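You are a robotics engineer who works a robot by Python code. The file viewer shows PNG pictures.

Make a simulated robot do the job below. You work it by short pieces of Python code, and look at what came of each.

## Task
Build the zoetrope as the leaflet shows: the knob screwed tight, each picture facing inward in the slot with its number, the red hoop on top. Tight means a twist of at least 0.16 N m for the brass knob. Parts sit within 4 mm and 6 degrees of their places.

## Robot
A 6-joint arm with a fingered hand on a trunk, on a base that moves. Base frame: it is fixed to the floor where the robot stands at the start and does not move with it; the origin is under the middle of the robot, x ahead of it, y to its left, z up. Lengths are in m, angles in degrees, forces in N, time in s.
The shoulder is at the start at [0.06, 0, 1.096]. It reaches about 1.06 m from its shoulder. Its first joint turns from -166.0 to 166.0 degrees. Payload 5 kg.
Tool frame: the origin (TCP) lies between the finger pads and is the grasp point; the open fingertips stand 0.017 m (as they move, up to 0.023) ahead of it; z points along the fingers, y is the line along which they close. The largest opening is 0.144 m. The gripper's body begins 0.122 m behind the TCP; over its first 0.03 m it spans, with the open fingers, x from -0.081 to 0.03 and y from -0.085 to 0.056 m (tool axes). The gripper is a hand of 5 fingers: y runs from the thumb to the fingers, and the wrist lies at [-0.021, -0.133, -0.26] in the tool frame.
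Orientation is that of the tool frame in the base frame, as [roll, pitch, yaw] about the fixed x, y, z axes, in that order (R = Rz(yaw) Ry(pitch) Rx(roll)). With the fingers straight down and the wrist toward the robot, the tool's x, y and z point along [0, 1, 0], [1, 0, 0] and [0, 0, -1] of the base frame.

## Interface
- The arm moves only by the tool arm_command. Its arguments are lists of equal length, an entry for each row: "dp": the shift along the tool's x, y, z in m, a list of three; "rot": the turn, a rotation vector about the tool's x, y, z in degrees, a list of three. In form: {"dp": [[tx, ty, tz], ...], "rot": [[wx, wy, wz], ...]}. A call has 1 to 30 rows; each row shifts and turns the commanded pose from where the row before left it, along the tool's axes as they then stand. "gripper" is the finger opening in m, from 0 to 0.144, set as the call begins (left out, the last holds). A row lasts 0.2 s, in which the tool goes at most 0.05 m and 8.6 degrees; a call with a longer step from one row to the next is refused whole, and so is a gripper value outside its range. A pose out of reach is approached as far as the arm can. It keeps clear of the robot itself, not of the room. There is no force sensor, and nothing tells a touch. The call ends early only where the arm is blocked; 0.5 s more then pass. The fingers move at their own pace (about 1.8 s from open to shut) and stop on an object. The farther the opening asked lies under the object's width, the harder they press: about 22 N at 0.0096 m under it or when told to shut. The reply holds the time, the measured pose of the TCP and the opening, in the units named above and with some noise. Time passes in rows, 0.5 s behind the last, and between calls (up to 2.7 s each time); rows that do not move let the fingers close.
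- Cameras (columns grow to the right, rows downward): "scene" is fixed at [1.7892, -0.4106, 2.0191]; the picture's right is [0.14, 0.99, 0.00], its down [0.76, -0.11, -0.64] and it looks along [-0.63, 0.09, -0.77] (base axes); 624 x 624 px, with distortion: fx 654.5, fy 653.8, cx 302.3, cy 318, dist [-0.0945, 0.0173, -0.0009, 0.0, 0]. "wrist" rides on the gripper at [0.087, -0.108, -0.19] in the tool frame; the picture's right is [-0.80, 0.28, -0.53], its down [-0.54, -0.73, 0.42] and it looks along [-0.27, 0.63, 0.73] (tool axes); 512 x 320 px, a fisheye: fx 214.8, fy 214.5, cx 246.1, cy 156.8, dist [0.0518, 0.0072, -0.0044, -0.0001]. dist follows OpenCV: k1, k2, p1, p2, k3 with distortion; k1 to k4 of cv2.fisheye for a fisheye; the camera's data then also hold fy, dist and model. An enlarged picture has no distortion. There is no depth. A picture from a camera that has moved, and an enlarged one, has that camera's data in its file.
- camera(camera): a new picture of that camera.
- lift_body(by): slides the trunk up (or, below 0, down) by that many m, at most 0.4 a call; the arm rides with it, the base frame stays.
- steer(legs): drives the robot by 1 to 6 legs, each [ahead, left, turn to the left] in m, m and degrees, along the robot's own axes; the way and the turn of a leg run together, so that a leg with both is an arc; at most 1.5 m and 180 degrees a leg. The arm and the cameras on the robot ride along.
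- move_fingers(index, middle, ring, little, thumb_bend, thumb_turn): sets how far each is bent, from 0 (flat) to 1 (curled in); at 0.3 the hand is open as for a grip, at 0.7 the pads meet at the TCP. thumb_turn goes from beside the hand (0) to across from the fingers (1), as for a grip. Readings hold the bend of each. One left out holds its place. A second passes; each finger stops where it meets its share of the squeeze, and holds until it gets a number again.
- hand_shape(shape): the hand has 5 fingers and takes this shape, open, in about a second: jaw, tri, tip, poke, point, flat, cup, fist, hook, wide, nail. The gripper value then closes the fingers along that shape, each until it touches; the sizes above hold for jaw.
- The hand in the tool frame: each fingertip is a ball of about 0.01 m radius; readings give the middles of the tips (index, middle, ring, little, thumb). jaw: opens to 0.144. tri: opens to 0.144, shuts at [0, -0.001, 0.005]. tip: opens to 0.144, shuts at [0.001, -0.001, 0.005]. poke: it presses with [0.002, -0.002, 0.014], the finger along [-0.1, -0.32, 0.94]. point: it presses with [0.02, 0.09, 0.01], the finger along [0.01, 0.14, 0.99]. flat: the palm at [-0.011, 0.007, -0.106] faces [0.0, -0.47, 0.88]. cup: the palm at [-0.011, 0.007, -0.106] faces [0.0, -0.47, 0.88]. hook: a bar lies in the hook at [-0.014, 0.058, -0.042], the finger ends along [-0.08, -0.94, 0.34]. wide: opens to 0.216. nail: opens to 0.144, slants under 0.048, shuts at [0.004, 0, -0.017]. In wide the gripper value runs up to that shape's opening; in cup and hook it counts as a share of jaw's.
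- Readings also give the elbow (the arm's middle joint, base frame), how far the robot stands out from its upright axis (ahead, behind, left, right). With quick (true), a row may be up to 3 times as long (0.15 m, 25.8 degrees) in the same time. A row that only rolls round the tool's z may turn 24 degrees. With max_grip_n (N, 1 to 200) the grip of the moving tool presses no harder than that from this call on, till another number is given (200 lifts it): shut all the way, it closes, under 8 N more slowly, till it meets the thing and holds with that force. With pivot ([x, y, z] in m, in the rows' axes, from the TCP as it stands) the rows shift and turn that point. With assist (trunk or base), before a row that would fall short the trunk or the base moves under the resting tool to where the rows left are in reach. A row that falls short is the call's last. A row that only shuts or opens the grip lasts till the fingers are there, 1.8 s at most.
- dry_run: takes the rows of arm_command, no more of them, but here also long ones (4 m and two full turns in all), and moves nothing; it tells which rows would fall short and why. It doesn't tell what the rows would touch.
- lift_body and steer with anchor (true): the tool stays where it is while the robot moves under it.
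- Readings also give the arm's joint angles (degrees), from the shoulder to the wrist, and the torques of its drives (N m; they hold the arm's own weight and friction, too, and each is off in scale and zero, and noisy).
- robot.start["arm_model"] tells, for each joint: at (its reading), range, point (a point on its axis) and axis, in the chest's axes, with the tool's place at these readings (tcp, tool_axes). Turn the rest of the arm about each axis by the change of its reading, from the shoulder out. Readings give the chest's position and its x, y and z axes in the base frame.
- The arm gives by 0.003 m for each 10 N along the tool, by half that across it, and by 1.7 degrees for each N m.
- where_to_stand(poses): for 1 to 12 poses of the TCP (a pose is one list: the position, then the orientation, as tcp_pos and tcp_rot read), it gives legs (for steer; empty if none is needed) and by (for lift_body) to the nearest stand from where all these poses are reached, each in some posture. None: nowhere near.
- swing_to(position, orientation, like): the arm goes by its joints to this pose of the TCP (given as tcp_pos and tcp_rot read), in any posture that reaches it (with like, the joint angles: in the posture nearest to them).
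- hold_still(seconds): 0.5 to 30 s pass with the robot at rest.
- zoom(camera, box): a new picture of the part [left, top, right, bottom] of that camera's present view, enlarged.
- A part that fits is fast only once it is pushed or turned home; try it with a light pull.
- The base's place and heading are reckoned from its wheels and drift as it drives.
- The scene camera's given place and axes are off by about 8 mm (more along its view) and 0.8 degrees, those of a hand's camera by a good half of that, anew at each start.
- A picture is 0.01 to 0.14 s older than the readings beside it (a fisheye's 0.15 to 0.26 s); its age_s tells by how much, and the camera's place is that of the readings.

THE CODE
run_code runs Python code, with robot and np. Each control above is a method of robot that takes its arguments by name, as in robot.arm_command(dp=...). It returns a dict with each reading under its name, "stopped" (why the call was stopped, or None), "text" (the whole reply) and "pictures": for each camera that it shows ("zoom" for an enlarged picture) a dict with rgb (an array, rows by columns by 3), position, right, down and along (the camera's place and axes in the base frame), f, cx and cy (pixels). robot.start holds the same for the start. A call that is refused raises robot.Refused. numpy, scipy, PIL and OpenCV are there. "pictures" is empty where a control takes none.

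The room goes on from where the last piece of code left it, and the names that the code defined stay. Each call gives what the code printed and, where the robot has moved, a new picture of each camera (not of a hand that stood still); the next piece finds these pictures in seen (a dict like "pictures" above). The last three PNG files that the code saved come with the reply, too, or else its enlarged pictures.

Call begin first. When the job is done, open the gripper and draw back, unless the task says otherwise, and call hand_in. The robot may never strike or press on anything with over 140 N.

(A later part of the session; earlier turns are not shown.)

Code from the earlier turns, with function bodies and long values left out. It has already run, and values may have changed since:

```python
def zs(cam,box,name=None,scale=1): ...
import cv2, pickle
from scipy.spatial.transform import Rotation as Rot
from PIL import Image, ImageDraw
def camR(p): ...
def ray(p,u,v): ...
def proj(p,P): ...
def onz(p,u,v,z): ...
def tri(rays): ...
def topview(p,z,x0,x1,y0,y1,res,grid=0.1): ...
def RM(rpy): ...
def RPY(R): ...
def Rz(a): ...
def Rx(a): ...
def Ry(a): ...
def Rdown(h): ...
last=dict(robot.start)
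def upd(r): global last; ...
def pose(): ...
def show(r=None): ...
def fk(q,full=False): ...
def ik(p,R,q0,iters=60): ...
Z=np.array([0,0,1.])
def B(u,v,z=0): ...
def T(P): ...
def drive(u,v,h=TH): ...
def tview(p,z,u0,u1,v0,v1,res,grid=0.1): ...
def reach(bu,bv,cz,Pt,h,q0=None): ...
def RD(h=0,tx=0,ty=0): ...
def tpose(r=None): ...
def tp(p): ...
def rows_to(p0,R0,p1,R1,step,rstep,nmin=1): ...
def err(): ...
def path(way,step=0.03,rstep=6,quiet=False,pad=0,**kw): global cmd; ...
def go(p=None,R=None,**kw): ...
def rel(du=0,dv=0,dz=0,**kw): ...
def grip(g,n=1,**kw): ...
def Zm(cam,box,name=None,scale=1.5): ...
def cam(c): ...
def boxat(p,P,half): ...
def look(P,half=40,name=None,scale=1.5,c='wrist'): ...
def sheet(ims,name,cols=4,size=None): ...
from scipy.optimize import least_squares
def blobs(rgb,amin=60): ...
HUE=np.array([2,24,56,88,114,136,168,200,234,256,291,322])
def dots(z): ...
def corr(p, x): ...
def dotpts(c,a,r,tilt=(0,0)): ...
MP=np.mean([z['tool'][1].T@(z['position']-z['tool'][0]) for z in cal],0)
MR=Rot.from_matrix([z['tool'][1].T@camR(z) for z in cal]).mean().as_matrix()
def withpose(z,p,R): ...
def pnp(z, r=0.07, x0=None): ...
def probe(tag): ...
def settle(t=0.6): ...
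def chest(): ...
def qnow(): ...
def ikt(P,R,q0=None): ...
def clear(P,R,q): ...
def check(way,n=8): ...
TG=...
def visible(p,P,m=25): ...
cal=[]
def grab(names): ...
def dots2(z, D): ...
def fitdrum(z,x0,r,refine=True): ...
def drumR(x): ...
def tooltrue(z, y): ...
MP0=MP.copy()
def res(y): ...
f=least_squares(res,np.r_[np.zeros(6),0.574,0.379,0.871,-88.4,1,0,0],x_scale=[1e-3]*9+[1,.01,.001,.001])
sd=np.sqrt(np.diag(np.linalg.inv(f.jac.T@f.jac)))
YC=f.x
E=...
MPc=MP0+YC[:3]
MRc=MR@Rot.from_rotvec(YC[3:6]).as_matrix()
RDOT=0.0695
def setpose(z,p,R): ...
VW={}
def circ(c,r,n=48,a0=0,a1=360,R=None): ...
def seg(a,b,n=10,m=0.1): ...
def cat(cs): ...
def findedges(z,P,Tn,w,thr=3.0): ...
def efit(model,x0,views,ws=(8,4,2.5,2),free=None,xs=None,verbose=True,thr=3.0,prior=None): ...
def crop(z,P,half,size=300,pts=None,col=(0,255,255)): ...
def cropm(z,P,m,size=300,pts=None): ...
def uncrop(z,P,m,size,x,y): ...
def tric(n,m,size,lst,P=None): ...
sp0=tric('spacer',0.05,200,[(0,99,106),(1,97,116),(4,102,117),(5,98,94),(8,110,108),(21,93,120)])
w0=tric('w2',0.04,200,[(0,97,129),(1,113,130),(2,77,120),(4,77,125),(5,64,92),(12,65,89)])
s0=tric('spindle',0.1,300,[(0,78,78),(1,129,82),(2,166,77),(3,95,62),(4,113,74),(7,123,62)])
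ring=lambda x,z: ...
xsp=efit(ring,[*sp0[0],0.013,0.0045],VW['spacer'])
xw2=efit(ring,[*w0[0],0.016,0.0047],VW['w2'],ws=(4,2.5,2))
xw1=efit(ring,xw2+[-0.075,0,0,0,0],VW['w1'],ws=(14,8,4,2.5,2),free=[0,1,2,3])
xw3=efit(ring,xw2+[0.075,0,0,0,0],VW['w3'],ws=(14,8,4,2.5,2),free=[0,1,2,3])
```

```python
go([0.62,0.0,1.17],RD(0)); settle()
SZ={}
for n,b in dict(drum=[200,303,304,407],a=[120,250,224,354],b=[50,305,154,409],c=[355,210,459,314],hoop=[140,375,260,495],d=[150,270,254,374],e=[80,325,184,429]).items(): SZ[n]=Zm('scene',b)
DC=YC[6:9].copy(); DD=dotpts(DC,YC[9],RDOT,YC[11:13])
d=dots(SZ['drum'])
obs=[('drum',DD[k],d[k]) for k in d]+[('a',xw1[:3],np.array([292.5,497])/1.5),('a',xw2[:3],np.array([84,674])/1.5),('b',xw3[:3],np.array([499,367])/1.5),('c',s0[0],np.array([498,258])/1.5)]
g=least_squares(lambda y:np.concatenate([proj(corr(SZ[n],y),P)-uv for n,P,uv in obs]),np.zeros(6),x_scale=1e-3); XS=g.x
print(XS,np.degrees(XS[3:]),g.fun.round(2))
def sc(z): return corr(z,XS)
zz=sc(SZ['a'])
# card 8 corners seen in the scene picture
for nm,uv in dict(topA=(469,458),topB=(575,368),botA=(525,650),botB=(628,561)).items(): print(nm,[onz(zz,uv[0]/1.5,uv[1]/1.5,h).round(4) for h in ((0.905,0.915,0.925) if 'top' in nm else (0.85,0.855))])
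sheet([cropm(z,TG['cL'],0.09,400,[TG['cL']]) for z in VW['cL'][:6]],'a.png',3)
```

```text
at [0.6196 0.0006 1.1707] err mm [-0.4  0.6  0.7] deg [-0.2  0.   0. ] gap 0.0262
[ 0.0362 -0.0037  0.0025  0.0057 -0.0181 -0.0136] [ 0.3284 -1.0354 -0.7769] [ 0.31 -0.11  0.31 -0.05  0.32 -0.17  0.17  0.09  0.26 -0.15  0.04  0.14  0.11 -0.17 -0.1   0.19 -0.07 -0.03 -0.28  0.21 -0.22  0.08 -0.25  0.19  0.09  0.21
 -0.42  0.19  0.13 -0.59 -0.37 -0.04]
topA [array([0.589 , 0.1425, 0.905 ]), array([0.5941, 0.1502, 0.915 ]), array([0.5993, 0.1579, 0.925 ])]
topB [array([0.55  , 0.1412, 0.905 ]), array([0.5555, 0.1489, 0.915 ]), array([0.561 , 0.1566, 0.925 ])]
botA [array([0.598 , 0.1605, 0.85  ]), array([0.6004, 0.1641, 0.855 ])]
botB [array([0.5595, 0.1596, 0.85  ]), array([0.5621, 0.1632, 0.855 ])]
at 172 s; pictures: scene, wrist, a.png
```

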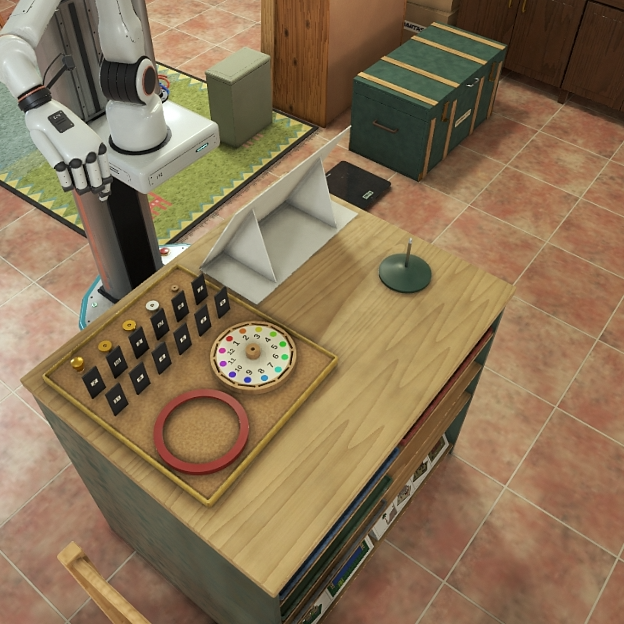

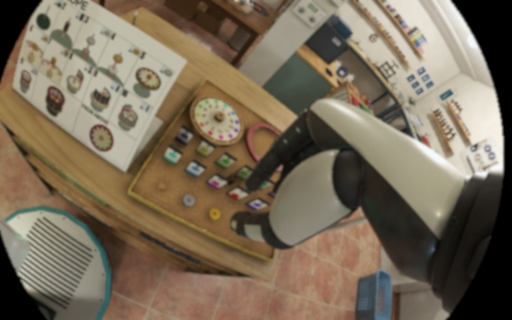

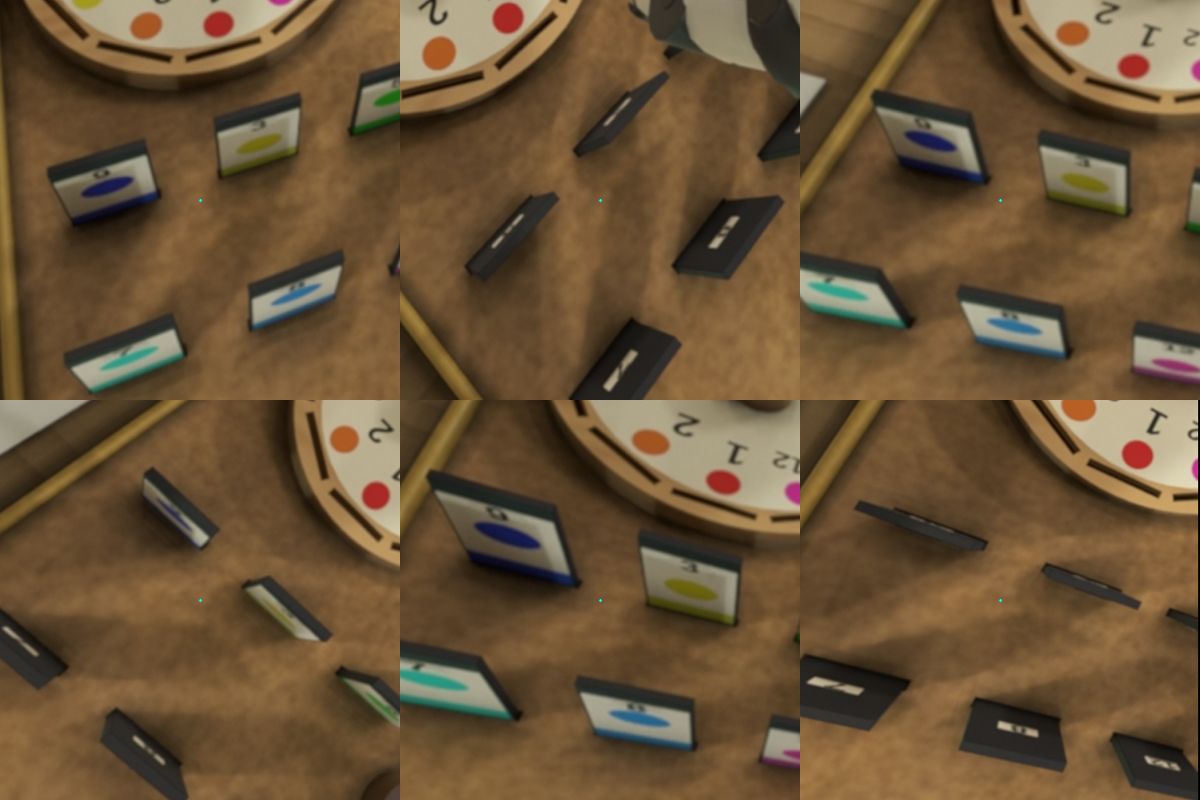

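```python
SV={k:sc(v) for k,v in SZ.items()}
def cardR(x): return Rz(x[3])@Rx(x[4])@Ry(x[5])
def cardm(x,z,L=0.06,bottom=False,top=True,l0=0.0):
    # x: top centre(3), yaw, lean(about width axis), roll (about normal), w, t
    R=cardR(x); c=np.array(x[:3]); w,t=x[6]/2,x[7]/2
    cs=np.array([[-w,-t,0],[w,-t,0],[w,t,0],[-w,t,0]])
    o=R.T@(z['position']-c); d=cs[:,:2]-o[:2]; m=-o[:2]
    an=np.arctan2(m[0]*d[:,1]-m[1]*d[:,0],d@m); E=[]
    dn=np.array([0,0,-L])
    for i in (an.argmin(),an.argmax()): E.append(seg(cs[i]+[0,0,-l0],cs[i]+dn,12,0.05))
    if top:
        i=2 if o[1]<0 else 0
        E.append(seg(cs[i],cs[(i+1)%4],10))
        i=1 if o[0]<0 else 3
        E.append(seg(cs[i],cs[(i+1)%4],2,0.35))
    if bottom:
        i=0 if o[1]<0 else 2
        E.append(seg(cs[i]+dn,cs[(i+1)%4]+dn,10))
    P,Tn=cat(E); return c+P@R.T,Tn@R.T
xsC=[1e-3]*3+[1,1,1,1e-3,1e-3]
allv=VW['cL']+VW['cR']+VW['spacer']
def viewsof(P,vs,m=40):
    o=[]
    for z in vs:
        uv=proj(z,P); s=z['rgb'].shape[0]
        if m<uv[0]<s-m and m<uv[1]<s-m: o.append(z)
    return o
x8=efit(cardm,[0.581,0.158,0.929,2.4,0,0,0.038,0.004],viewsof([0.58,0.16,0.9],allv)+[SV['a']]*4,xs=xsC,ws=(8,5,3,2,2))
vs=viewsof([0.58,0.16,0.9],allv)[:5]+[SV['a']]
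sheet([cropm(z,x8[:3]-[0,0,0.035],0.05,400,cardm(x8,z)[0]) for z in vs],'a.png',3)
```

```text
fit [ 0.582   0.1583  0.9297  2.418   2.7317 -0.0345  0.0377  0.0038] med|r| 0.22 inl 0.83 n 1008
at 172 s; pictures: a.png
```

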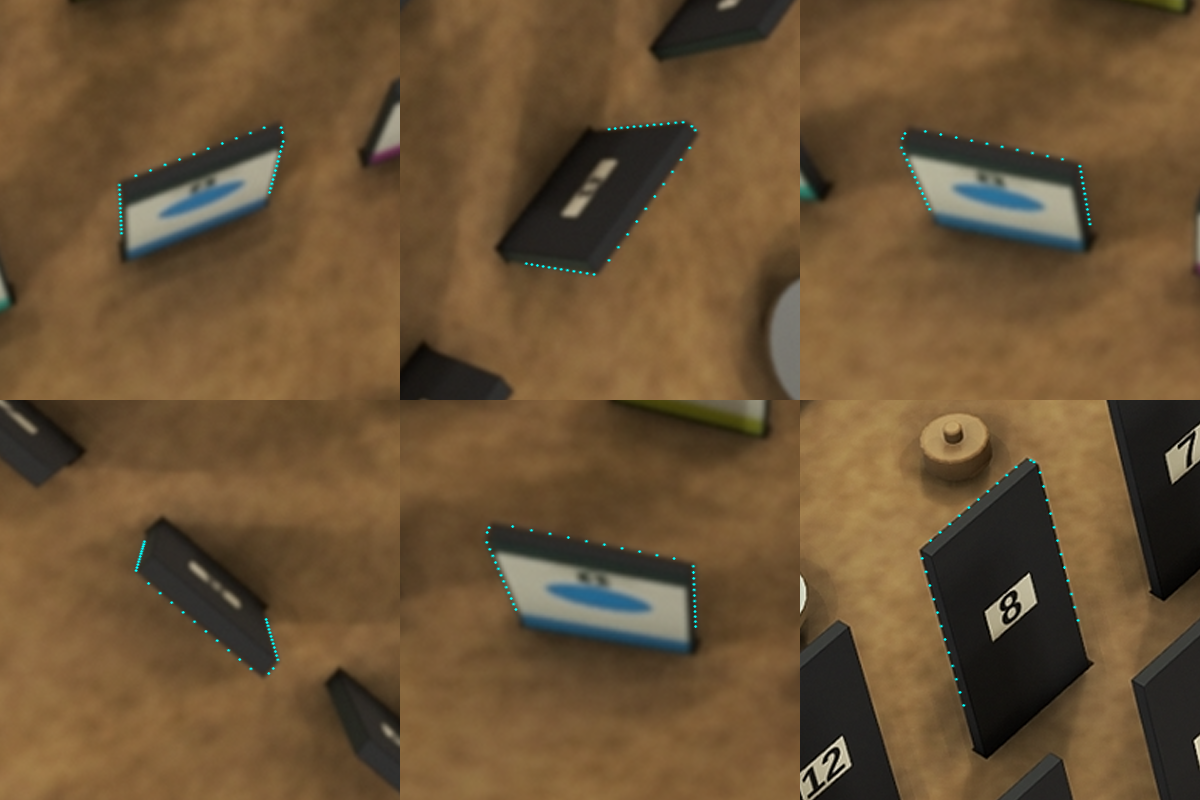

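```python
TU=Rz(2.4)@[1,0,0]; TV=Rz(2.4)@[0,1,0]
rowsN=[[7,8,12,1,10,2],[9,3,5,4,6,11]]
CARD={}
allv2=allv+VW['knob']+VW['w3']
for j in range(2):
    for i,n in enumerate(rowsN[j]):
        P=x8[:3]+TU*0.07*(i-1)+TV*0.08*j
        sv=viewsof(P-[0,0,.03],[SV[k] for k in 'abde'],80)[:1]
        vs=viewsof(P-[0,0,.03],allv2)+sv*4
        x=np.r_[P,2.4,2.7,0,0.0378,0.0039]
        x=efit(cardm,x,vs,xs=xsC,ws=(16,10,6),free=[0,1],verbose=False)
        print(n,end=' ');CARD[n]=efit(cardm,x,vs,xs=xsC,ws=(5,3,2,2),free=[0,1,2,3,4,5])
ims=[]
for n in range(1,13):
    x=CARD[n]; z=viewsof(x[:3]-[0,0,.03],[SV[k] for k in 'abde'],60)[0]; ims.append(cropm(z,x[:3]-[0,0,0.035],0.05,250,cardm(x,z)[0]))
sheet(ims,'a.png',4)
def slotm(x,z):
    # centre(3), yaw, radius, len, width
    E=[]
    for k in range(12):
        R=Rz(x[3]-30*k); c=np.array(x[:3]); r,l,w=x[4],x[5]/2,x[6]/2
        cs=[c+R@np.array(q) for q in ([r-w,-l,0],[r+w,-l,0],[r+w,l,0],[r-w,l,0])]
        E+=[seg(cs[0],cs[1],1,0.5),seg(cs[1],cs[2],5,0.15),seg(cs[2],cs[3],1,0.5),seg(cs[3],cs[0],5,0.15)]
    return cat(E)
xsl=efit(slotm,[*DC,YC[9],0.084,0.039,0.005],VW['drum']+[SV['drum']]*6,xs=[1e-3]*3+[1]+[1e-3]*3,ws=(5,3,2,1.5))
xhub=efit(ring,[DC[0],DC[1],0.893,0.015,0.0043],VW['drum']+[SV['drum']]*3,ws=(10,6,4,2.5,2))
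xo=efit(lambda x,z:circ(x[:3],x[3],80),[*DC,0.091],VW['drum']+[SV['drum']]*3,ws=(6,4,2.5,2),free=[3])
z=SV['drum']; Image.fromarray(cropm(z,DC,0.11,900,np.r_[slotm(xsl,z)[0],ring(xhub,z)[0],circ(xo[:3],xo[3],80)[0]])).save('b.png')
for uv in [(112,440),(182,440),(781,400),(848,400),(510,110),(510,162),(440,689),(440,750)]: print(onz(SV['hoop'],uv[0]/1.5,uv[1]/1.5,0.866))
```

```text
7 fit [ 0.516   0.1556  0.9296  2.1638  2.7555 -0.3332  0.0378  0.0039] med|r| 0.31 inl 0.80 n 1005
8 fit [ 0.582   0.1583  0.9296  2.3445  2.6828 -0.1067  0.0378  0.0039] med|r| 0.25 inl 0.84 n 1008
12 fit [0.648  0.161  0.9296 2.3886 2.7175 0.0063 0.0378 0.0039] med|r| 0.33 inl 0.81 n 1489
1 fit [0.714  0.1637 0.9296 2.4148 2.7222 0.0798 0.0378 0.0039] med|r| 0.30 inl 0.81 n 1342
10 fit [0.7917 0.1668 0.9294 2.1129 2.755  0.4304 0.0378 0.0039] med|r| 0.33 inl 0.73 n 295
2 fit [ 0.8544  0.1694  0.9295  2.5723  2.0705 -0.5859  0.0378  0.0039] med|r| 0.47 inl 0.61 n 353
9 fit [ 0.5131  0.2255  0.9294  2.1436  2.6033 -0.0749  0.0378  0.0039] med|r| 0.26 inl 0.73 n 1008
3 fit [ 0.579   0.2282  0.9296  2.1387  2.7384 -0.1395  0.0378  0.0039] med|r| 0.26 inl 0.75 n 995
5 fit [ 0.6474  0.235   0.9301  2.611   2.5092 -0.1145  0.0378  0.0039] med|r| 0.70 inl 0.50 n 637
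4 fit [0.7127 0.2372 0.9291 2.1818 1.99   0.2027 0.0378 0.0039] med|r| 0.56 inl 0.56 n 635
6 fit [ 0.7851  0.2401  0.9291  2.8137  2.8703 -0.4594  0.0378  0.0039] med|r| 0.45 inl 0.61 n 261
11 fit [ 0.8539  0.2395  0.9293  3.1118  5.4021 -0.1726  0.0378  0.0039] med|r| 0.38 inl 0.69 n 306
fit [  0.5689   0.3716   0.8743 -88.3094   0.084    0.038    0.004 ] med|r| 0.15 inl 0.95 n 5184
fit [0.5689 0.3716 0.8923 0.0159 0.0039] med|r| 0.13 inl 0.94 n 2236
fit [0.5689 0.3716 0.8748 0.0941] med|r| 0.37 inl 0.90 n 2637
[0.839  0.3412 0.866 ]
[0.8274 0.3555 0.866 ]
[0.7196 0.4699 0.866 ]
[0.7085 0.4837 0.866 ]
[0.699  0.3495 0.866 ]
[0.7112 0.3615 0.866 ]
[0.8358 0.4595 0.866 ]
[0.8478 0.4715 0.866 ]
at 172 s; pictures: a.png, b.png
```

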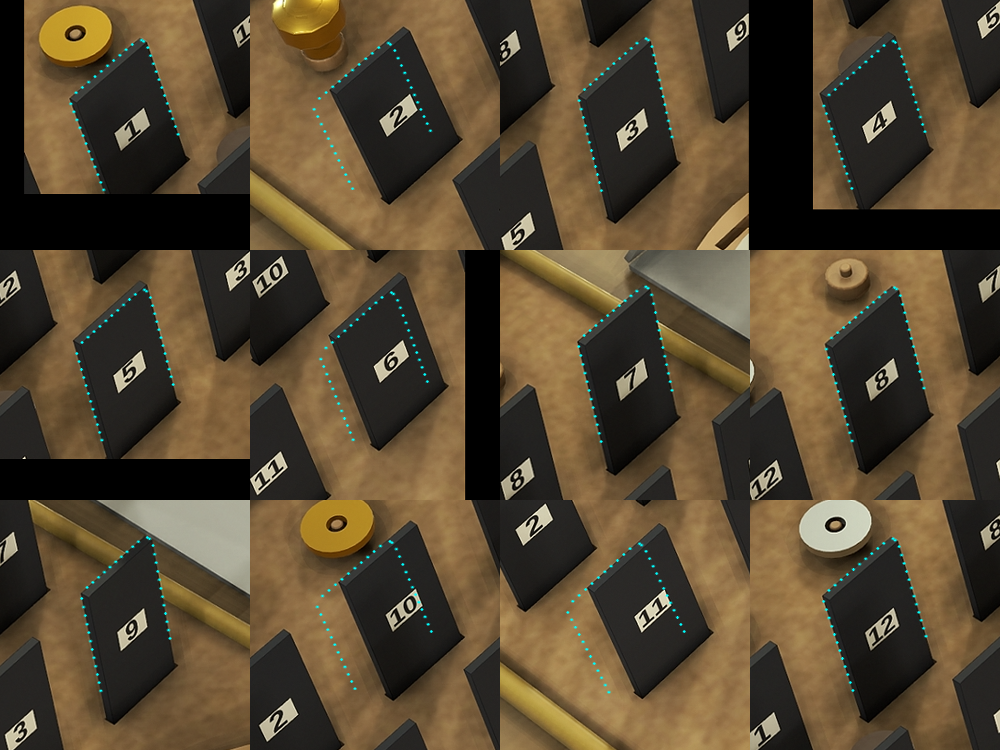

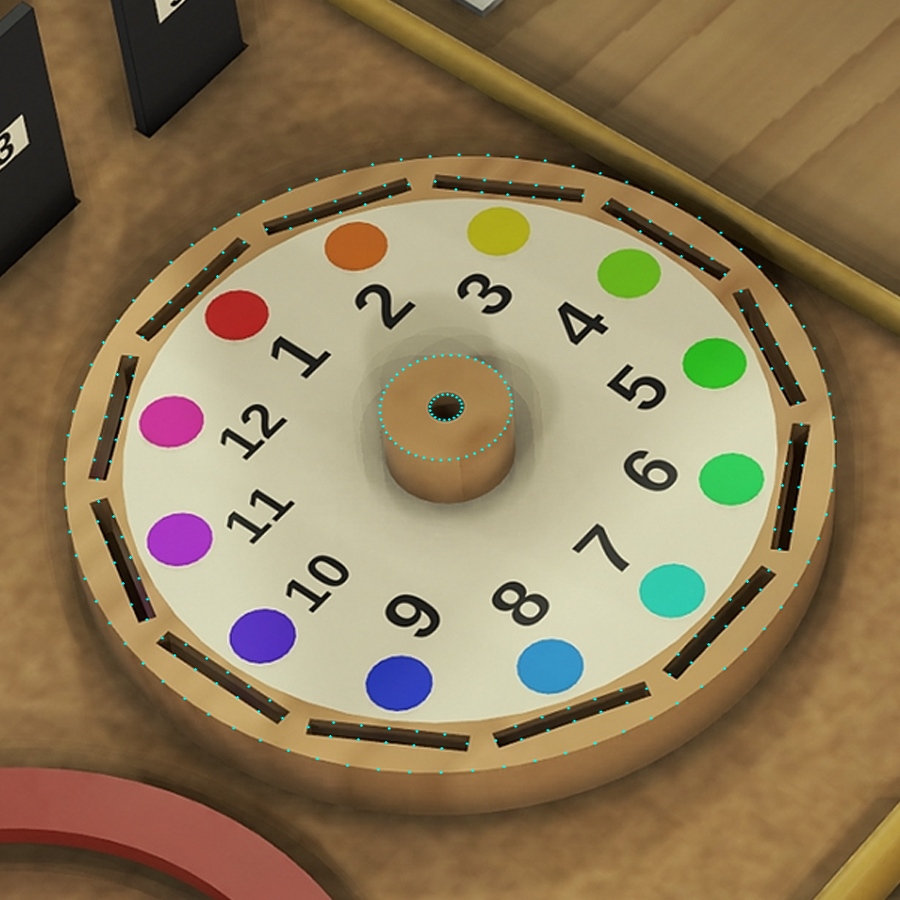

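```python
for j in range(2):
    for i,n in enumerate(rowsN[j]):
        P=np.array([0.582,0.1583,0.9296])+TU*0.066*(i-1)+TV*0.07*j
        sv=viewsof(P-[0,0,.03],[SV[k] for k in 'abde'],80)[:1]
        vs=viewsof(P-[0,0,.03],allv2)+sv*4
        x=np.r_[P,2.4,2.7,0,0.0378,0.0039]
        print(n,end=' ');CARD[n]=efit(cardm,x,vs,xs=xsC,ws=(3,2,2),free=[0,1,2,3,4,5])
hoopm=lambda x,z:cat([circ(x[:3],x[3],72),circ(x[:3],x[4],60)])
xh=efit(hoopm,[0.7735,0.411,0.866,0.096,0.079],VW['hoop']+[SV['hoop']]*4,ws=(10,6,4,2.5,2))
def cylsil(c,r,z0,z1,z,n=10,R=None):
    R=np.eye(3) if R is None else R; c=np.array(c,float)
    o=R.T@(z['position']-c); d=o[:2]/np.linalg.norm(o[:2]); k=r/np.linalg.norm(o[:2]); E=[]
    for s in(-1,1):
        q=r*(k*d+s*np.sqrt(1-k*k)*np.array([-d[1],d[0]])); E.append(seg(c+R@np.r_[q,z0],c+R@np.r_[q,z1],n,0.05))
    return cat(E)
xs_=efit(lambda x,z:cylsil([x[0],x[1],0],x[2],0.885,0.945,z,20),[0.128,0.4813,0.004],[VW['spindle'][i] for i in (0,1,2,4,6,7)]+[SV['c']]*3,ws=(4,2.5,2))
s2=sc(Zm('scene',[395,228,423,256])); 
sheet([cropm(SV['hoop'],xh[:3],0.12,500,hoopm(xh,0)[0]),cropm(VW['hoop'][2],xh[:3],0.12,500,hoopm(xh,0)[0]),cropm(s2,[0.128,0.4813,0.952],0.02,500,np.r_[cylsil([xs_[0],xs_[1],0],xs_[2],0.93,0.945,s2)[0]]),cropm(VW['spindle'][1],[0.128,0.4813,0.952],0.02,500)],'a.png',2)
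```

```text
7 fit [ 0.516   0.1556  0.9296  2.1651  2.7463 -0.3141  0.0378  0.0039] med|r| 0.30 inl 0.80 n 1005
8 fit [ 0.582   0.1583  0.9296  2.3482  2.6854 -0.1075  0.0378  0.0039] med|r| 0.25 inl 0.84 n 1008
12 fit [0.648  0.161  0.9296 2.3884 2.7104 0.0105 0.0378 0.0039] med|r| 0.33 inl 0.81 n 1588
1 fit [0.714  0.1637 0.9296 2.424  2.7391 0.0961 0.0378 0.0039] med|r| 0.30 inl 0.80 n 1395
10 fit [ 0.7798  0.1664  0.9296  2.2943  2.6983 -0.0344  0.0378  0.0039] med|r| 0.26 inl 0.91 n 664
2 fit [ 0.8456  0.169   0.9295  2.2278  2.7826 -0.129   0.0378  0.0039] med|r| 0.30 inl 0.86 n 665
9 fit [0.5131 0.2256 0.9294 2.2503 2.4642 0.1234 0.0378 0.0039] med|r| 0.29 inl 0.78 n 1008
3 fit [ 0.579   0.2282  0.9296  2.1403  2.767  -0.1853  0.0378  0.0039] med|r| 0.28 inl 0.75 n 1014
5 fit [0.6451 0.2309 0.9295 2.5799 2.8112 0.1461 0.0378 0.0039] med|r| 0.32 inl 0.79 n 1402
4 fit [0.7111 0.2337 0.9294 2.4974 2.6373 0.1763 0.0378 0.0039] med|r| 0.33 inl 0.76 n 1298
6 fit [ 0.7768  0.2363  0.9294  2.4456  2.725  -0.0793  0.0378  0.0039] med|r| 0.28 inl 0.81 n 591
11 fit [ 0.8427  0.239   0.9293  2.4118  2.5991 -0.0897  0.0378  0.0039] med|r| 0.29 inl 0.83 n 574
fit [0.7747 0.4135 0.8713 0.0961 0.0788] med|r| 0.24 inl 0.90 n 2386
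fit [0.1277 0.4814 0.0039] med|r| 0.15 inl 0.91 n 356
at 172 s; pictures: a.png
```

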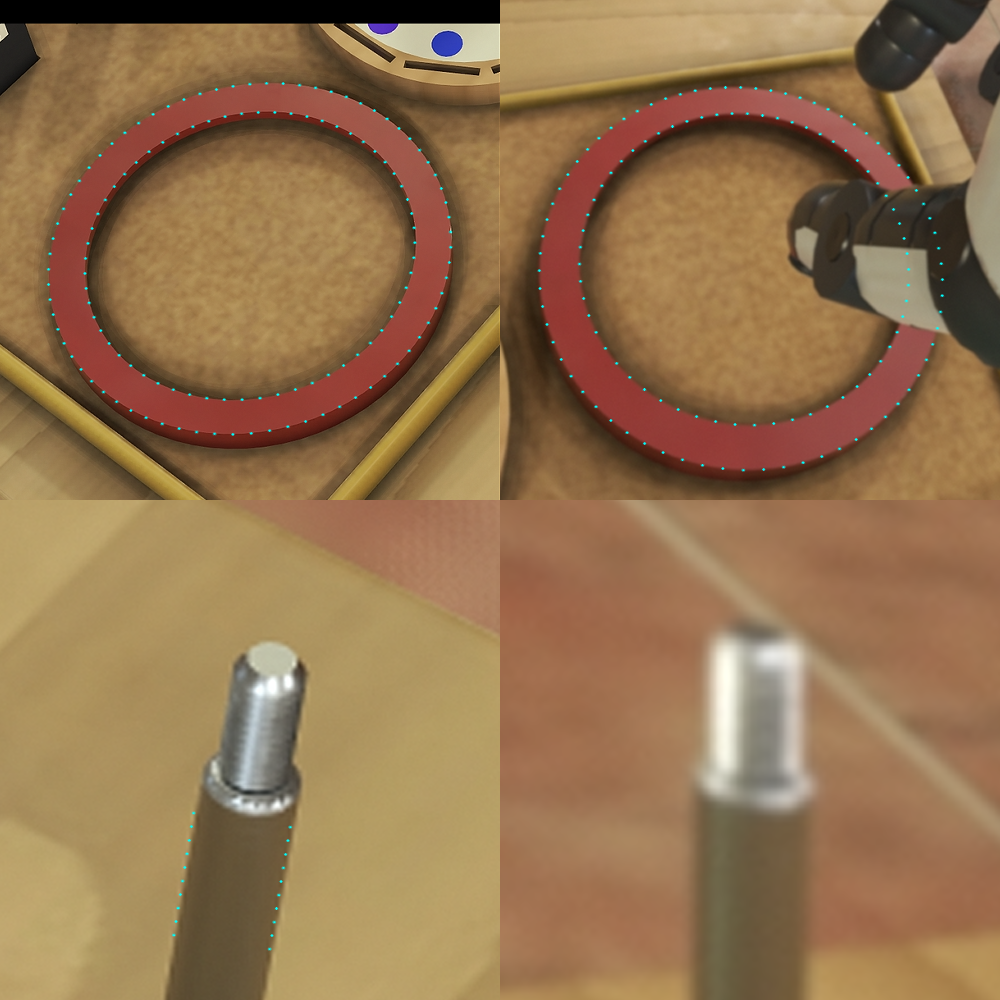

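```python
SC0=sc(cam('scene')); print(SC0['position'])
def slook(P,half=52,name=None,scale=1.5): 
    z=sc(Zm('scene',boxat(SC0,P,half),name,scale)); return z
def measured():
    # best guess of true tool pose from two independent readings
    w=cam('wrist'); Rn=camR(w)@MR.T; pn=w['position']-Rn@MP0
    return (pn+tpose()[0])/2,Rn
def toolview(z,p,R,axis,lim=(-0.1,0.1,-0.16,0.04),res=0.00025):
    a=np.arange(lim[0],lim[1],res);b=np.arange(lim[2],lim[3],res);Bb,A=np.meshgrid(b,a,indexing='ij')
    L=np.zeros((A.size,3));L[:,axis]=A.ravel();L[:,2]=Bb.ravel()
    uv=proj(z,p+L@R.T).astype(np.float32).reshape(A.shape+(2,))
    im=Image.fromarray(cv2.remap(z['rgb'],uv[...,0],uv[...,1],cv2.INTER_CUBIC));d=ImageDraw.Draw(im)
    for v in np.arange(lim[2],lim[3],0.02): r=(v-lim[2])/res;d.line([0,r,im.width,r],fill=(0,255,255));d.text((2,r),'%.2f'%v,fill=(255,255,0))
    for v in np.arange(lim[0],lim[1],0.02): r=(v-lim[0])/res;d.line([r,0,r,im.height],fill=(0,255,255));d.text((r+2,2),'%.2f'%v,fill=(255,255,0))
    return im
P=np.array([0.66,0.36,1.12]); dcam=SC0['position']-P; dcam/=np.linalg.norm(dcam)
zt=-Z+dcam*dcam[2]; zt/=np.linalg.norm(zt)
Ra=np.array([-dcam,np.cross(zt,-dcam),zt]).T; Rb=np.array([np.cross(dcam,zt),dcam,zt]).T
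print(check([(P,RD(0)),(P,Ra)]),check([(P,RD(0)),(P,Rb)]))
```

```text
[1.1645 1.0013 2.0195]
{'clear': np.float64(0.155), 'ikerr': np.float64(0.0), 'j5': 45, 'q': array([  41.,   27.,   89.,   57.,   49., -170.])} {'clear': np.float64(0.034), 'ikerr': np.float64(0.1267), 'j5': 15, 'q': array([  29.,   22.,  115.,  164.,   45., -172.])}
at 172 s; pictures: none, as the robot has not moved
```

```python
Ra2=Rz(-8)@Ra
path([(P,RD(0)),(P,Ra2)],gripper=0.036); settle()
p,R=measured(); z=slook(p+R@[0,0,-0.05],60); toolview(z,p,R,1).save('a.png')
print(last['fingertips'])
Rb2=RD(-41,-20,0); print(check([(P,RD(0)),(P,Rb2)]), Rb2[:,1]@dcam, RD(-41,20,0)[:,1]@dcam)
if Rb2[:,1]@dcam<RD(-41,20,0)[:,1]@dcam: Rb2=RD(-41,20,0)
c=check([(P,RD(0)),(P,Rb2)]);print(c)
if c['ikerr']<1e-3 and c['clear']>0.04:
    path([(P,RD(0)),(P,Rb2)]); settle()
    p,R=measured(); z=slook(p+R@[0,0,-0.05],60); toolview(z,p,R,0).save('b.png')
look(tpose()[0],45,'c.png',1.8);
```

```text
at [0.6606 0.3608 1.1198] err mm [ 0.6  0.8 -0.2] deg [-0.07 -0.22 -0.43] gap 0.0322
[[0.0008, 0.0265, 0.0057], [-0.0122, -0.005, -0.0665], [-0.036, -0.0099, -0.0783], [-0.0508, -0.0118, -0.0876], [-0.0002, -0.0295, 0.0053]]
{'clear': np.float64(0.139), 'ikerr': np.float64(0.0), 'j5': 12, 'q': array([ 29.,  22.,  96., -66.,  13.,  65.])} 0.8839060844966762 0.377246714496279
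{'clear': np.float64(0.139), 'ikerr': np.float64(0.0), 'j5': 12, 'q': array([ 29.,  22.,  96., -66.,  13.,  65.])}
at [0.659  0.361  1.1219] err mm [-1.   1.   1.9] deg [-0.23  0.2  -0.  ] gap 0.0322
at 184 s; pictures: scene, wrist, a.png, b.png, c.png
```

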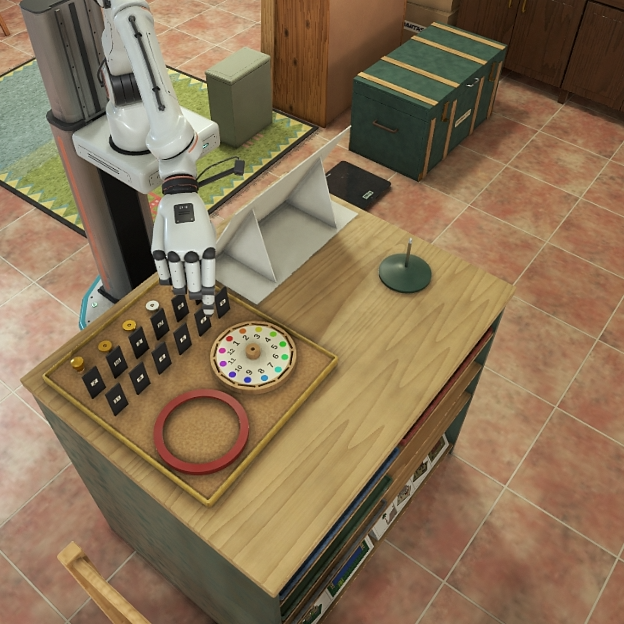

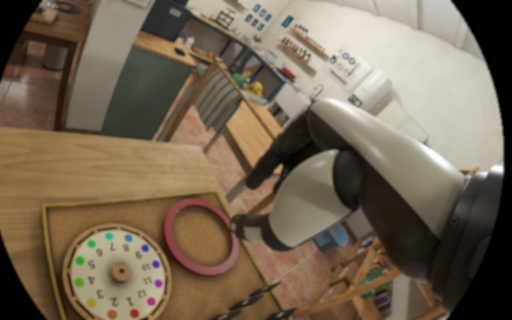

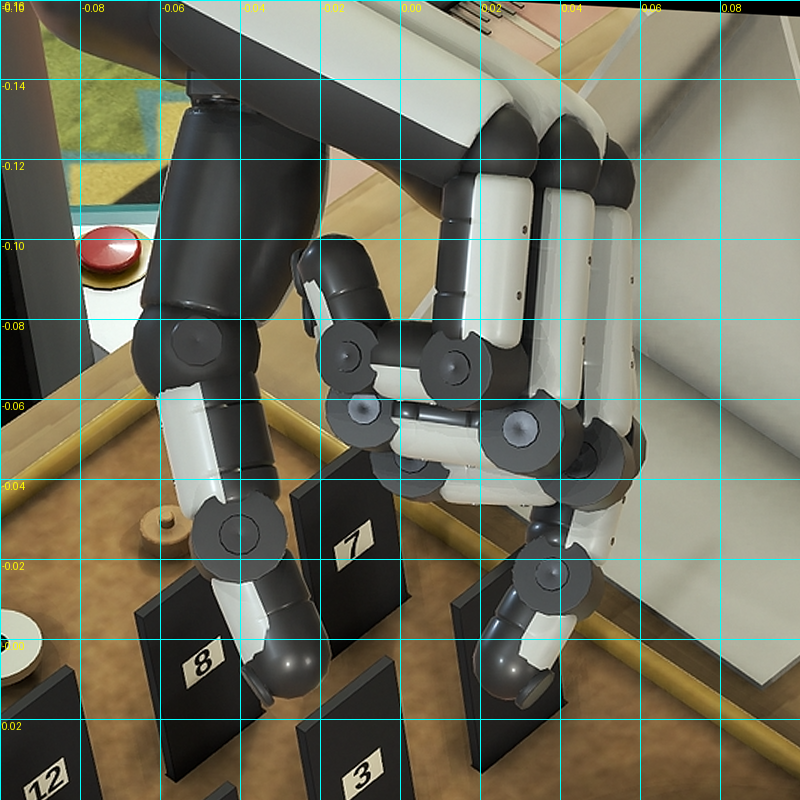

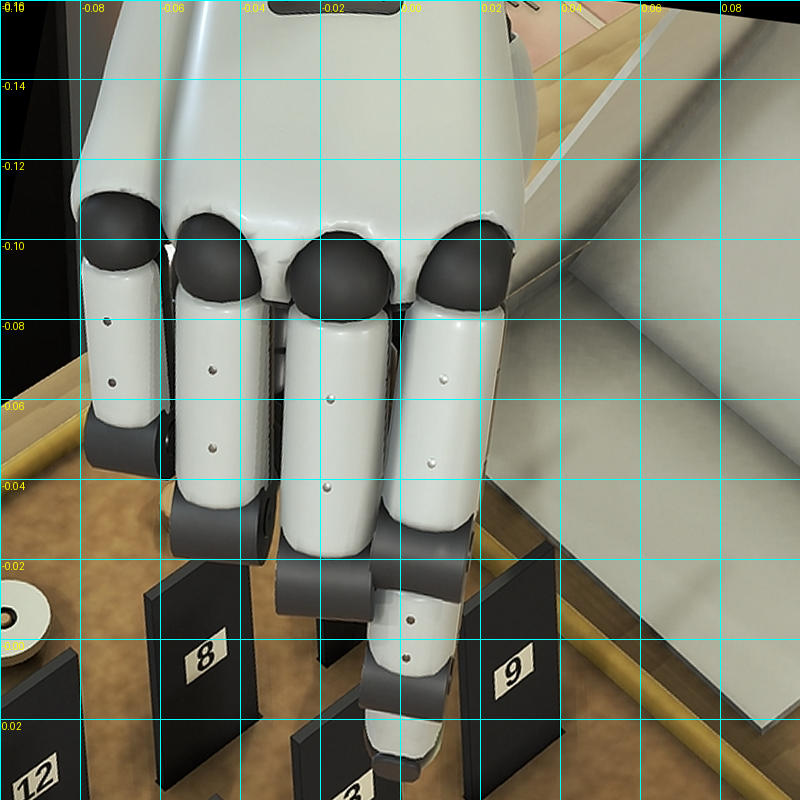

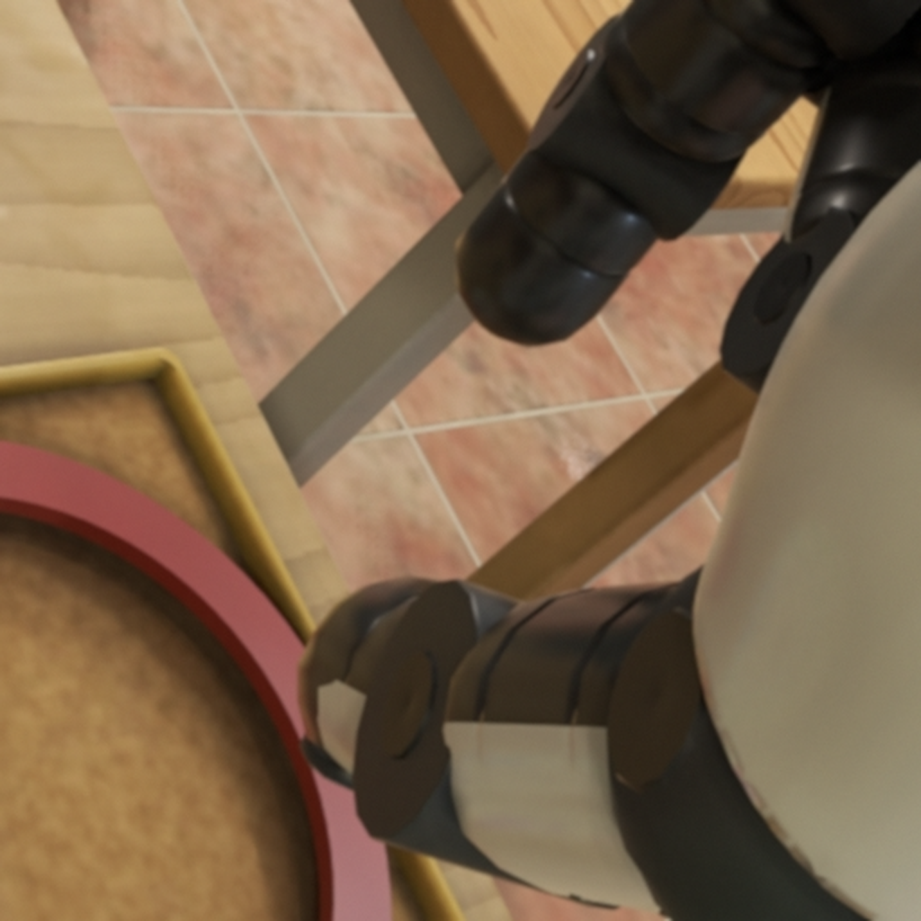

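```python
path([(P,RD(0)),(P,Ra2)])
def fingers(**kw):
    r=upd(robot.move_fingers(**kw)); print('gap',r.get('finger_gap'),r['bend'],r['fingertips']); return r
fingers(middle=0,ring=0,little=0); settle(1.0); print(last['bend'],last['fingertips'])
p,R=measured(); z=slook(p+R@[0,0.03,-0.05],70); toolview(z,p,R,1,(-0.08,0.18,-0.16,0.04),0.0003).save('a.png')
fingers(index=0.62,thumb_bend=0.62)
fingers(index=0.66,thumb_bend=0.66)
fingers(index=0.57,thumb_bend=0.58)
print(last['text'])
```

```text
at [0.6622 0.3594 1.1223] err mm [ 2.2 -0.6  2.3] deg [ 0.   -0.29 -0.13] gap 0.0322
gap 0.0425 [0.59, 0.84, 0.87, 0.88, 0.61, 1.0] [[0.0009, 0.0285, 0.0056], [-0.0141, 0.0013, -0.0447], [-0.038, -0.006, -0.0594], [-0.0535, -0.0095, -0.0702], [-0.0002, -0.0295, 0.0053]]
[0.58, 0.75, 0.78, 0.8, 0.61, 1.0] [[0.0014, 0.0288, 0.0074], [-0.0134, 0.0173, -0.0271], [-0.0379, 0.0089, -0.0393], [-0.0549, 0.0022, -0.0531], [0.0, -0.0298, 0.0047]]
gap 0.0357 [0.62, 0.5, 0.59, 0.67, 0.62, 1.0] [[0.0077, 0.0249, 0.0062], [-0.0152, 0.0538, -0.0101], [-0.0396, 0.0408, -0.0202], [-0.0577, 0.0312, -0.038], [-0.0002, -0.0264, 0.0054]]
gap 0.0215 [0.66, 0.25, 0.32, 0.43, 0.67, 1.0] [[0.0079, 0.0163, 0.0066], [-0.0155, 0.0962, -0.011], [-0.0412, 0.0826, -0.0175], [-0.0647, 0.0648, -0.0379], [0.0012, -0.0188, 0.0045]]
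gap 0.0552 [0.56, 0.19, 0.24, 0.32, 0.5, 1.0] [[0.0086, 0.0346, 0.0063], [-0.0153, 0.1107, -0.0103], [-0.0432, 0.097, -0.0171], [-0.0681, 0.081, -0.0377], [-0.0003, -0.0339, 0.0041]]
time: 194.6
tcp_pos: [0.9797, -0.463, 1.1219]
tcp_rot: [-179.8, 47.8, 178.0]
finger_gap: 0.0552
shape: fingers
bend: [0.56, 0.19, 0.24, 0.32, 0.5, 1.0]
fingertips: [[0.0086, 0.0346, 0.0063], [-0.0153, 0.1107, -0.0103], [-0.0432, 0.097, -0.0171], [-0.0681, 0.081, -0.0377], [-0.0003, -0.0339, 0.0041]]
joint angles: [38.8, 24.2, 0.0, 93.7, 63.0, 38.0, -163.6]
joint torques: [0.3, -25.04, -0.19, -12.71, 1.76, 0.84, 0.31]
elbow: [0.4144, -0.6245, 1.4714]
trunk travel left (down, up): [-0.574, 0.016]
robot x, y, heading: [0.1936, -0.688, 44.3]
stands out: [0.818, 0.319, 0.319, 0.433]
chest position: [0.1934, -0.6842, 1.1652]
chest axes: [[0.7155, 0.6987, -0.0011], [-0.6987, 0.7155, 0.0006], [0.0012, 0.0003, 1.0]]
at 195 s; pictures: scene, wrist, a.png
```

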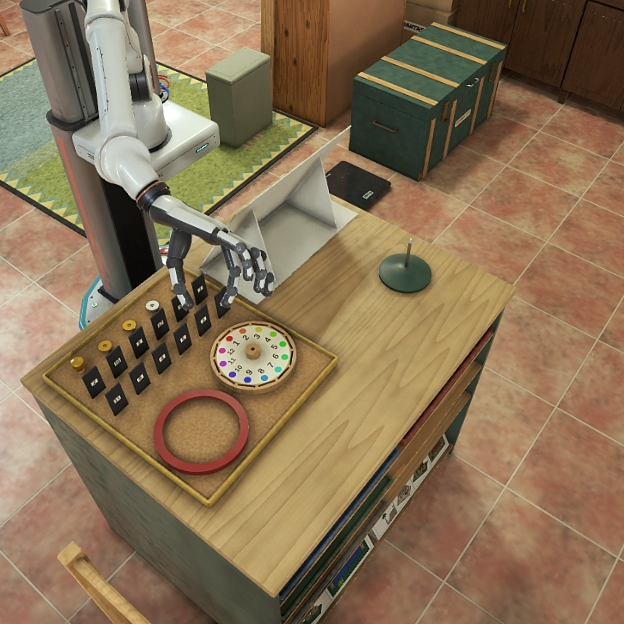

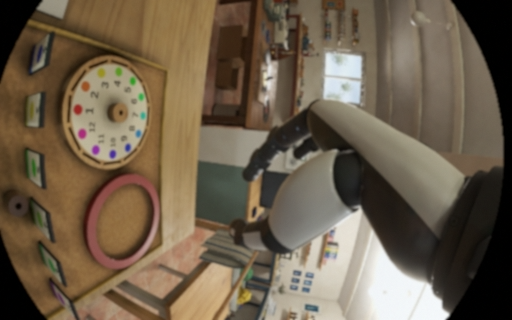

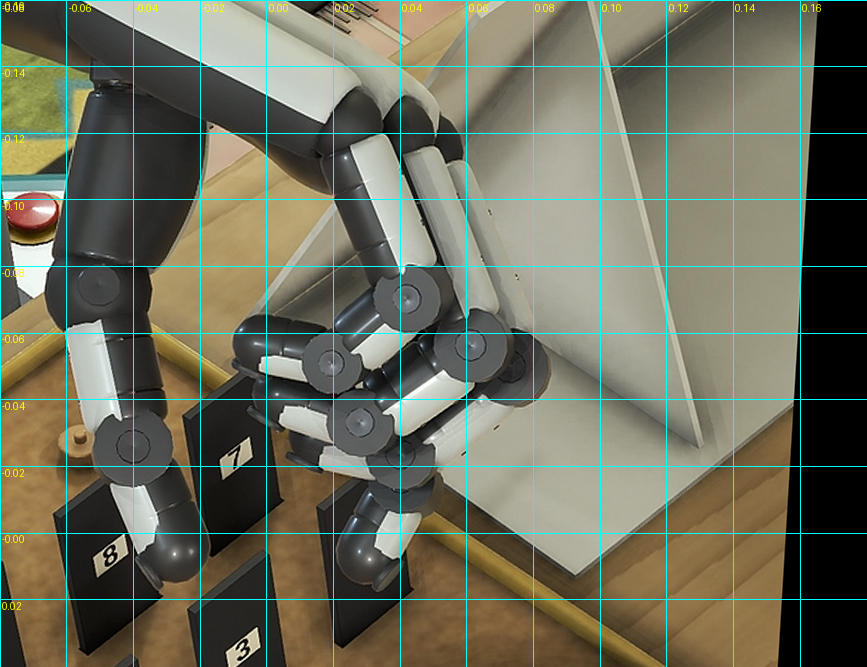

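```python
upd(robot.hand_shape(shape='tip')); settle(3); grip(0.042,4); go(P,RD(0))
def handspheres(g):
    d=(g-0.036)/2
    ch=[[((0.001,0.028+d,0.0057),0.01),((0.002,0.038+d,-0.015),0.0115),((0.006,0.048+d*0.7,-0.043),0.0125),((0.016,0.045,-0.115),0.013)],
        [((0,-0.029-d,0.005),0.011),((0,-0.04-d*.8,-0.026),0.014),((0,-0.05-d*.4,-0.073),0.017)],
        [((-0.0225,0.04,-0.0455),0.012),((-0.019,0.002,-0.044),0.01)],[((-0.0135,0.04,-0.0455),0.012),((-0.013,0.002,-0.044),0.01),((-0.012,-0.005,-0.066),0.01)],
        [((-0.049,0.025,-0.05),0.011),((-0.044,-0.012,-0.055),0.01)],[((-0.04,0.025,-0.05),0.011),((-0.036,-0.012,-0.055),0.01)],[((-0.07,0.012,-0.064),0.011),((-0.06,-0.014,-0.068),0.01)]]
    S=[];N=[]
    for j,c in enumerate(ch):
        for (a,ra),(b,rb) in zip(c[:-1],c[1:]):
            for s in np.linspace(0,1,8): S.append(np.r_[np.array(a)*(1-s)+np.array(b)*s,ra*(1-s)+rb*s]);N.append(j)
    return np.array(S),np.array(N)
def cardclear(P,R,g,cards):
    S,N=handspheres(g); C=np.array(P)+S[:,:3]@R.T; best=(9,)
    for n,x in cards.items():
        L=(C-x[:3])@cardR(x)+[0,0,0.04]; q=np.abs(L)-[0.019,0.002,0.04]
        d=np.linalg.norm(np.maximum(q,0),axis=1)+np.minimum(q.max(1),0)-S[:,3]
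        if d.min()<best[0]: best=(round(d.min(),4),n,int(N[d.argmin()]))
    return best
TIPZ=0.0055
out=[]
for h in (-105,-100,-95,-90,-85,-80):
    for ty in (-15,-10,-5,0,5,10,15):
        R=RD(h,0,ty); Pg=np.array([0.6901,0.2084,0.8845])-R@[0.0005,0,TIPZ]
        out.append((min(cardclear(Pg+[0,0,dz],R,0.038,CARD) for dz in (0,0.01,0.02,0.03)),h,ty))
print(sorted(out,reverse=True)[:8])
print(RD(-90,0,10))
```

```text
gap 0.0424 tips [-0.0001, 0.0305, 0.0049] [-0.0122, -0.0049, -0.0669] [-0.0003, -0.0323, 0.0041] err [ 2.2 -0.7  1.9]
at [0.6613 0.3594 1.1212] err mm [ 1.3 -0.6  1.2] deg [-0.3  0.2 -0.2] gap 0.0423
[((np.float64(0.0023), 5, 1), -90, -5), ((np.float64(0.0006), 4, 0), -85, -5), ((np.float64(-0.0005), 1, 5), -90, 0), ((np.float64(-0.0005), 1, 4), -85, 0), ((np.float64(-0.0006), 1, 4), -80, 0), ((np.float64(-0.0007), 1, 5), -95, 0), ((np.float64(-0.0013), 5, 1), -100, 0), ((np.float64(-0.0015), 5, 1), -95, -5)]
[[-0.      1.     -0.    ]
 [ 0.9848  0.      0.1736]
 [ 0.1736  0.     -0.9848]]
at 204 s; pictures: scene, wrist
```

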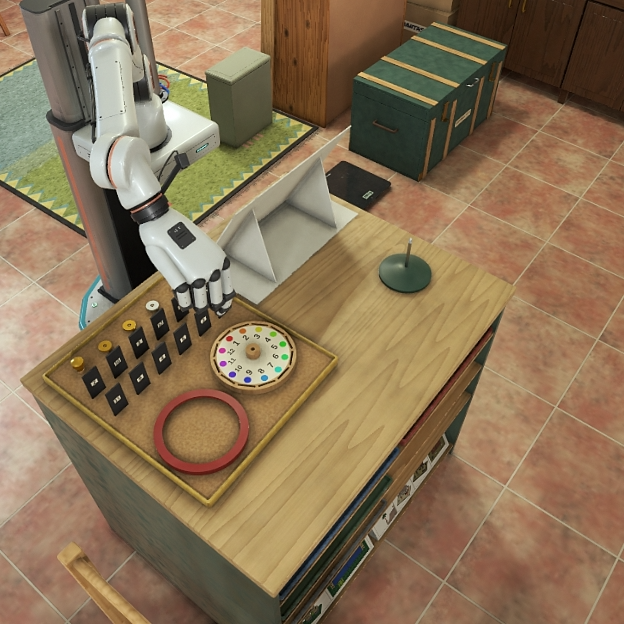

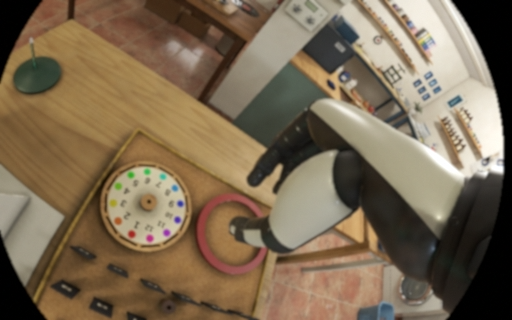

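```python
def nominal():
    w=cam('wrist'); Rn=camR(w)@MR.T; pn=w['position']-Rn@MP0
    p=(pn+tpose()[0])/2
    return setpose(w,p,Rn)
def wz(full,P,half=40):
    return setpose(Zm('wrist',boxat(full,P,half)),*full['tp'])
def adj(z,y):
    p,R=z['tp']; return setpose(z,p+y[:3],Rot.from_rotvec(y[3:6]).as_matrix()@R)
def loc_drum(full):
    uv=proj(full,DD); c=(uv.min(0)+uv.max(0))/2; half=min(150,(uv.max(0)-uv.min(0)).max()/2+10)
    x=np.clip(c[0],half,512-half);y=np.clip(c[1],half,320-half)
    z=setpose(Zm('wrist',[x-half,y-half,x+half,y+half]),*full['tp'])
    y=np.zeros(6)
    for it in range(2):
        d=dots2(adj(z,y),DD); ks=list(d)
        if len(ks)<5: print('few dots',len(ks)); return full
        g=least_squares(lambda y:np.r_[(proj(adj(z,y),DD[ks])-np.array([d[k] for k in ks])).ravel()/0.12,y[:3]/0.0005,y[3:]/np.radians(0.07)],y,x_scale=1e-3); y=g.x
    o=adj(full,y); o['n']=len(ks); return o
def rerr(Rt,R): return np.degrees(Rot.from_matrix(R@Rt.T).as_rotvec())
Rs=RD(-89,0,-4); Pg=np.array([0.6901,0.2084,0.8843])-Rs@[0.0003,-0.0008,TIPZ]
print(Pg,check([([0.69,0.25,1.05],Rs),(Pg,Rs)]))
path([([0.69,0.25,1.05],Rs),(Pg+[0,0,0.065],Rs)],gripper=0.038); settle()
f0=nominal(); f1=loc_drum(f0); print(f1.get('n'),(f0['tp'][0]-Pg)*1000,(f1['tp'][0]-Pg)*1000,rerr(Rs,f1['tp'][1]))
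z=wz(f1,xsp[:3],45); Image.fromarray(cropm(z,xsp[:3]+[0,0,0.02],0.06,800,ring(xsp,z)[0])).save('a.png')
efit(ring,xsp,[z],free=[0,1],ws=(4,2)); print(last['fingertips'])
```

```text
[0.6909 0.2085 0.8898] {'clear': np.float64(0.067), 'ikerr': np.float64(0.0), 'j5': 40, 'q': array([ 30.,  40.,  95., -68.,  49.,  86.])}
at [0.6902 0.2098 0.9568] err mm [-0.7  1.3  2. ] deg [-0.3   0.19 -0.21] gap 0.0389
8 [-0.8385  0.1103 66.9828] [-0.5599 -0.6162 67.5272] [-0.3279  0.2233 -0.3303]
fit [0.6896 0.2083 0.8894 0.013  0.0042] med|r| 0.18 inl 0.97 n 65
[[0.0007, 0.0285, 0.0054], [-0.0111, -0.0047, -0.0674], [-0.0347, -0.0103, -0.0791], [-0.0511, -0.0124, -0.0872], [0.0, -0.0314, 0.0042]]
at 209 s; pictures: scene, wrist, a.png
```

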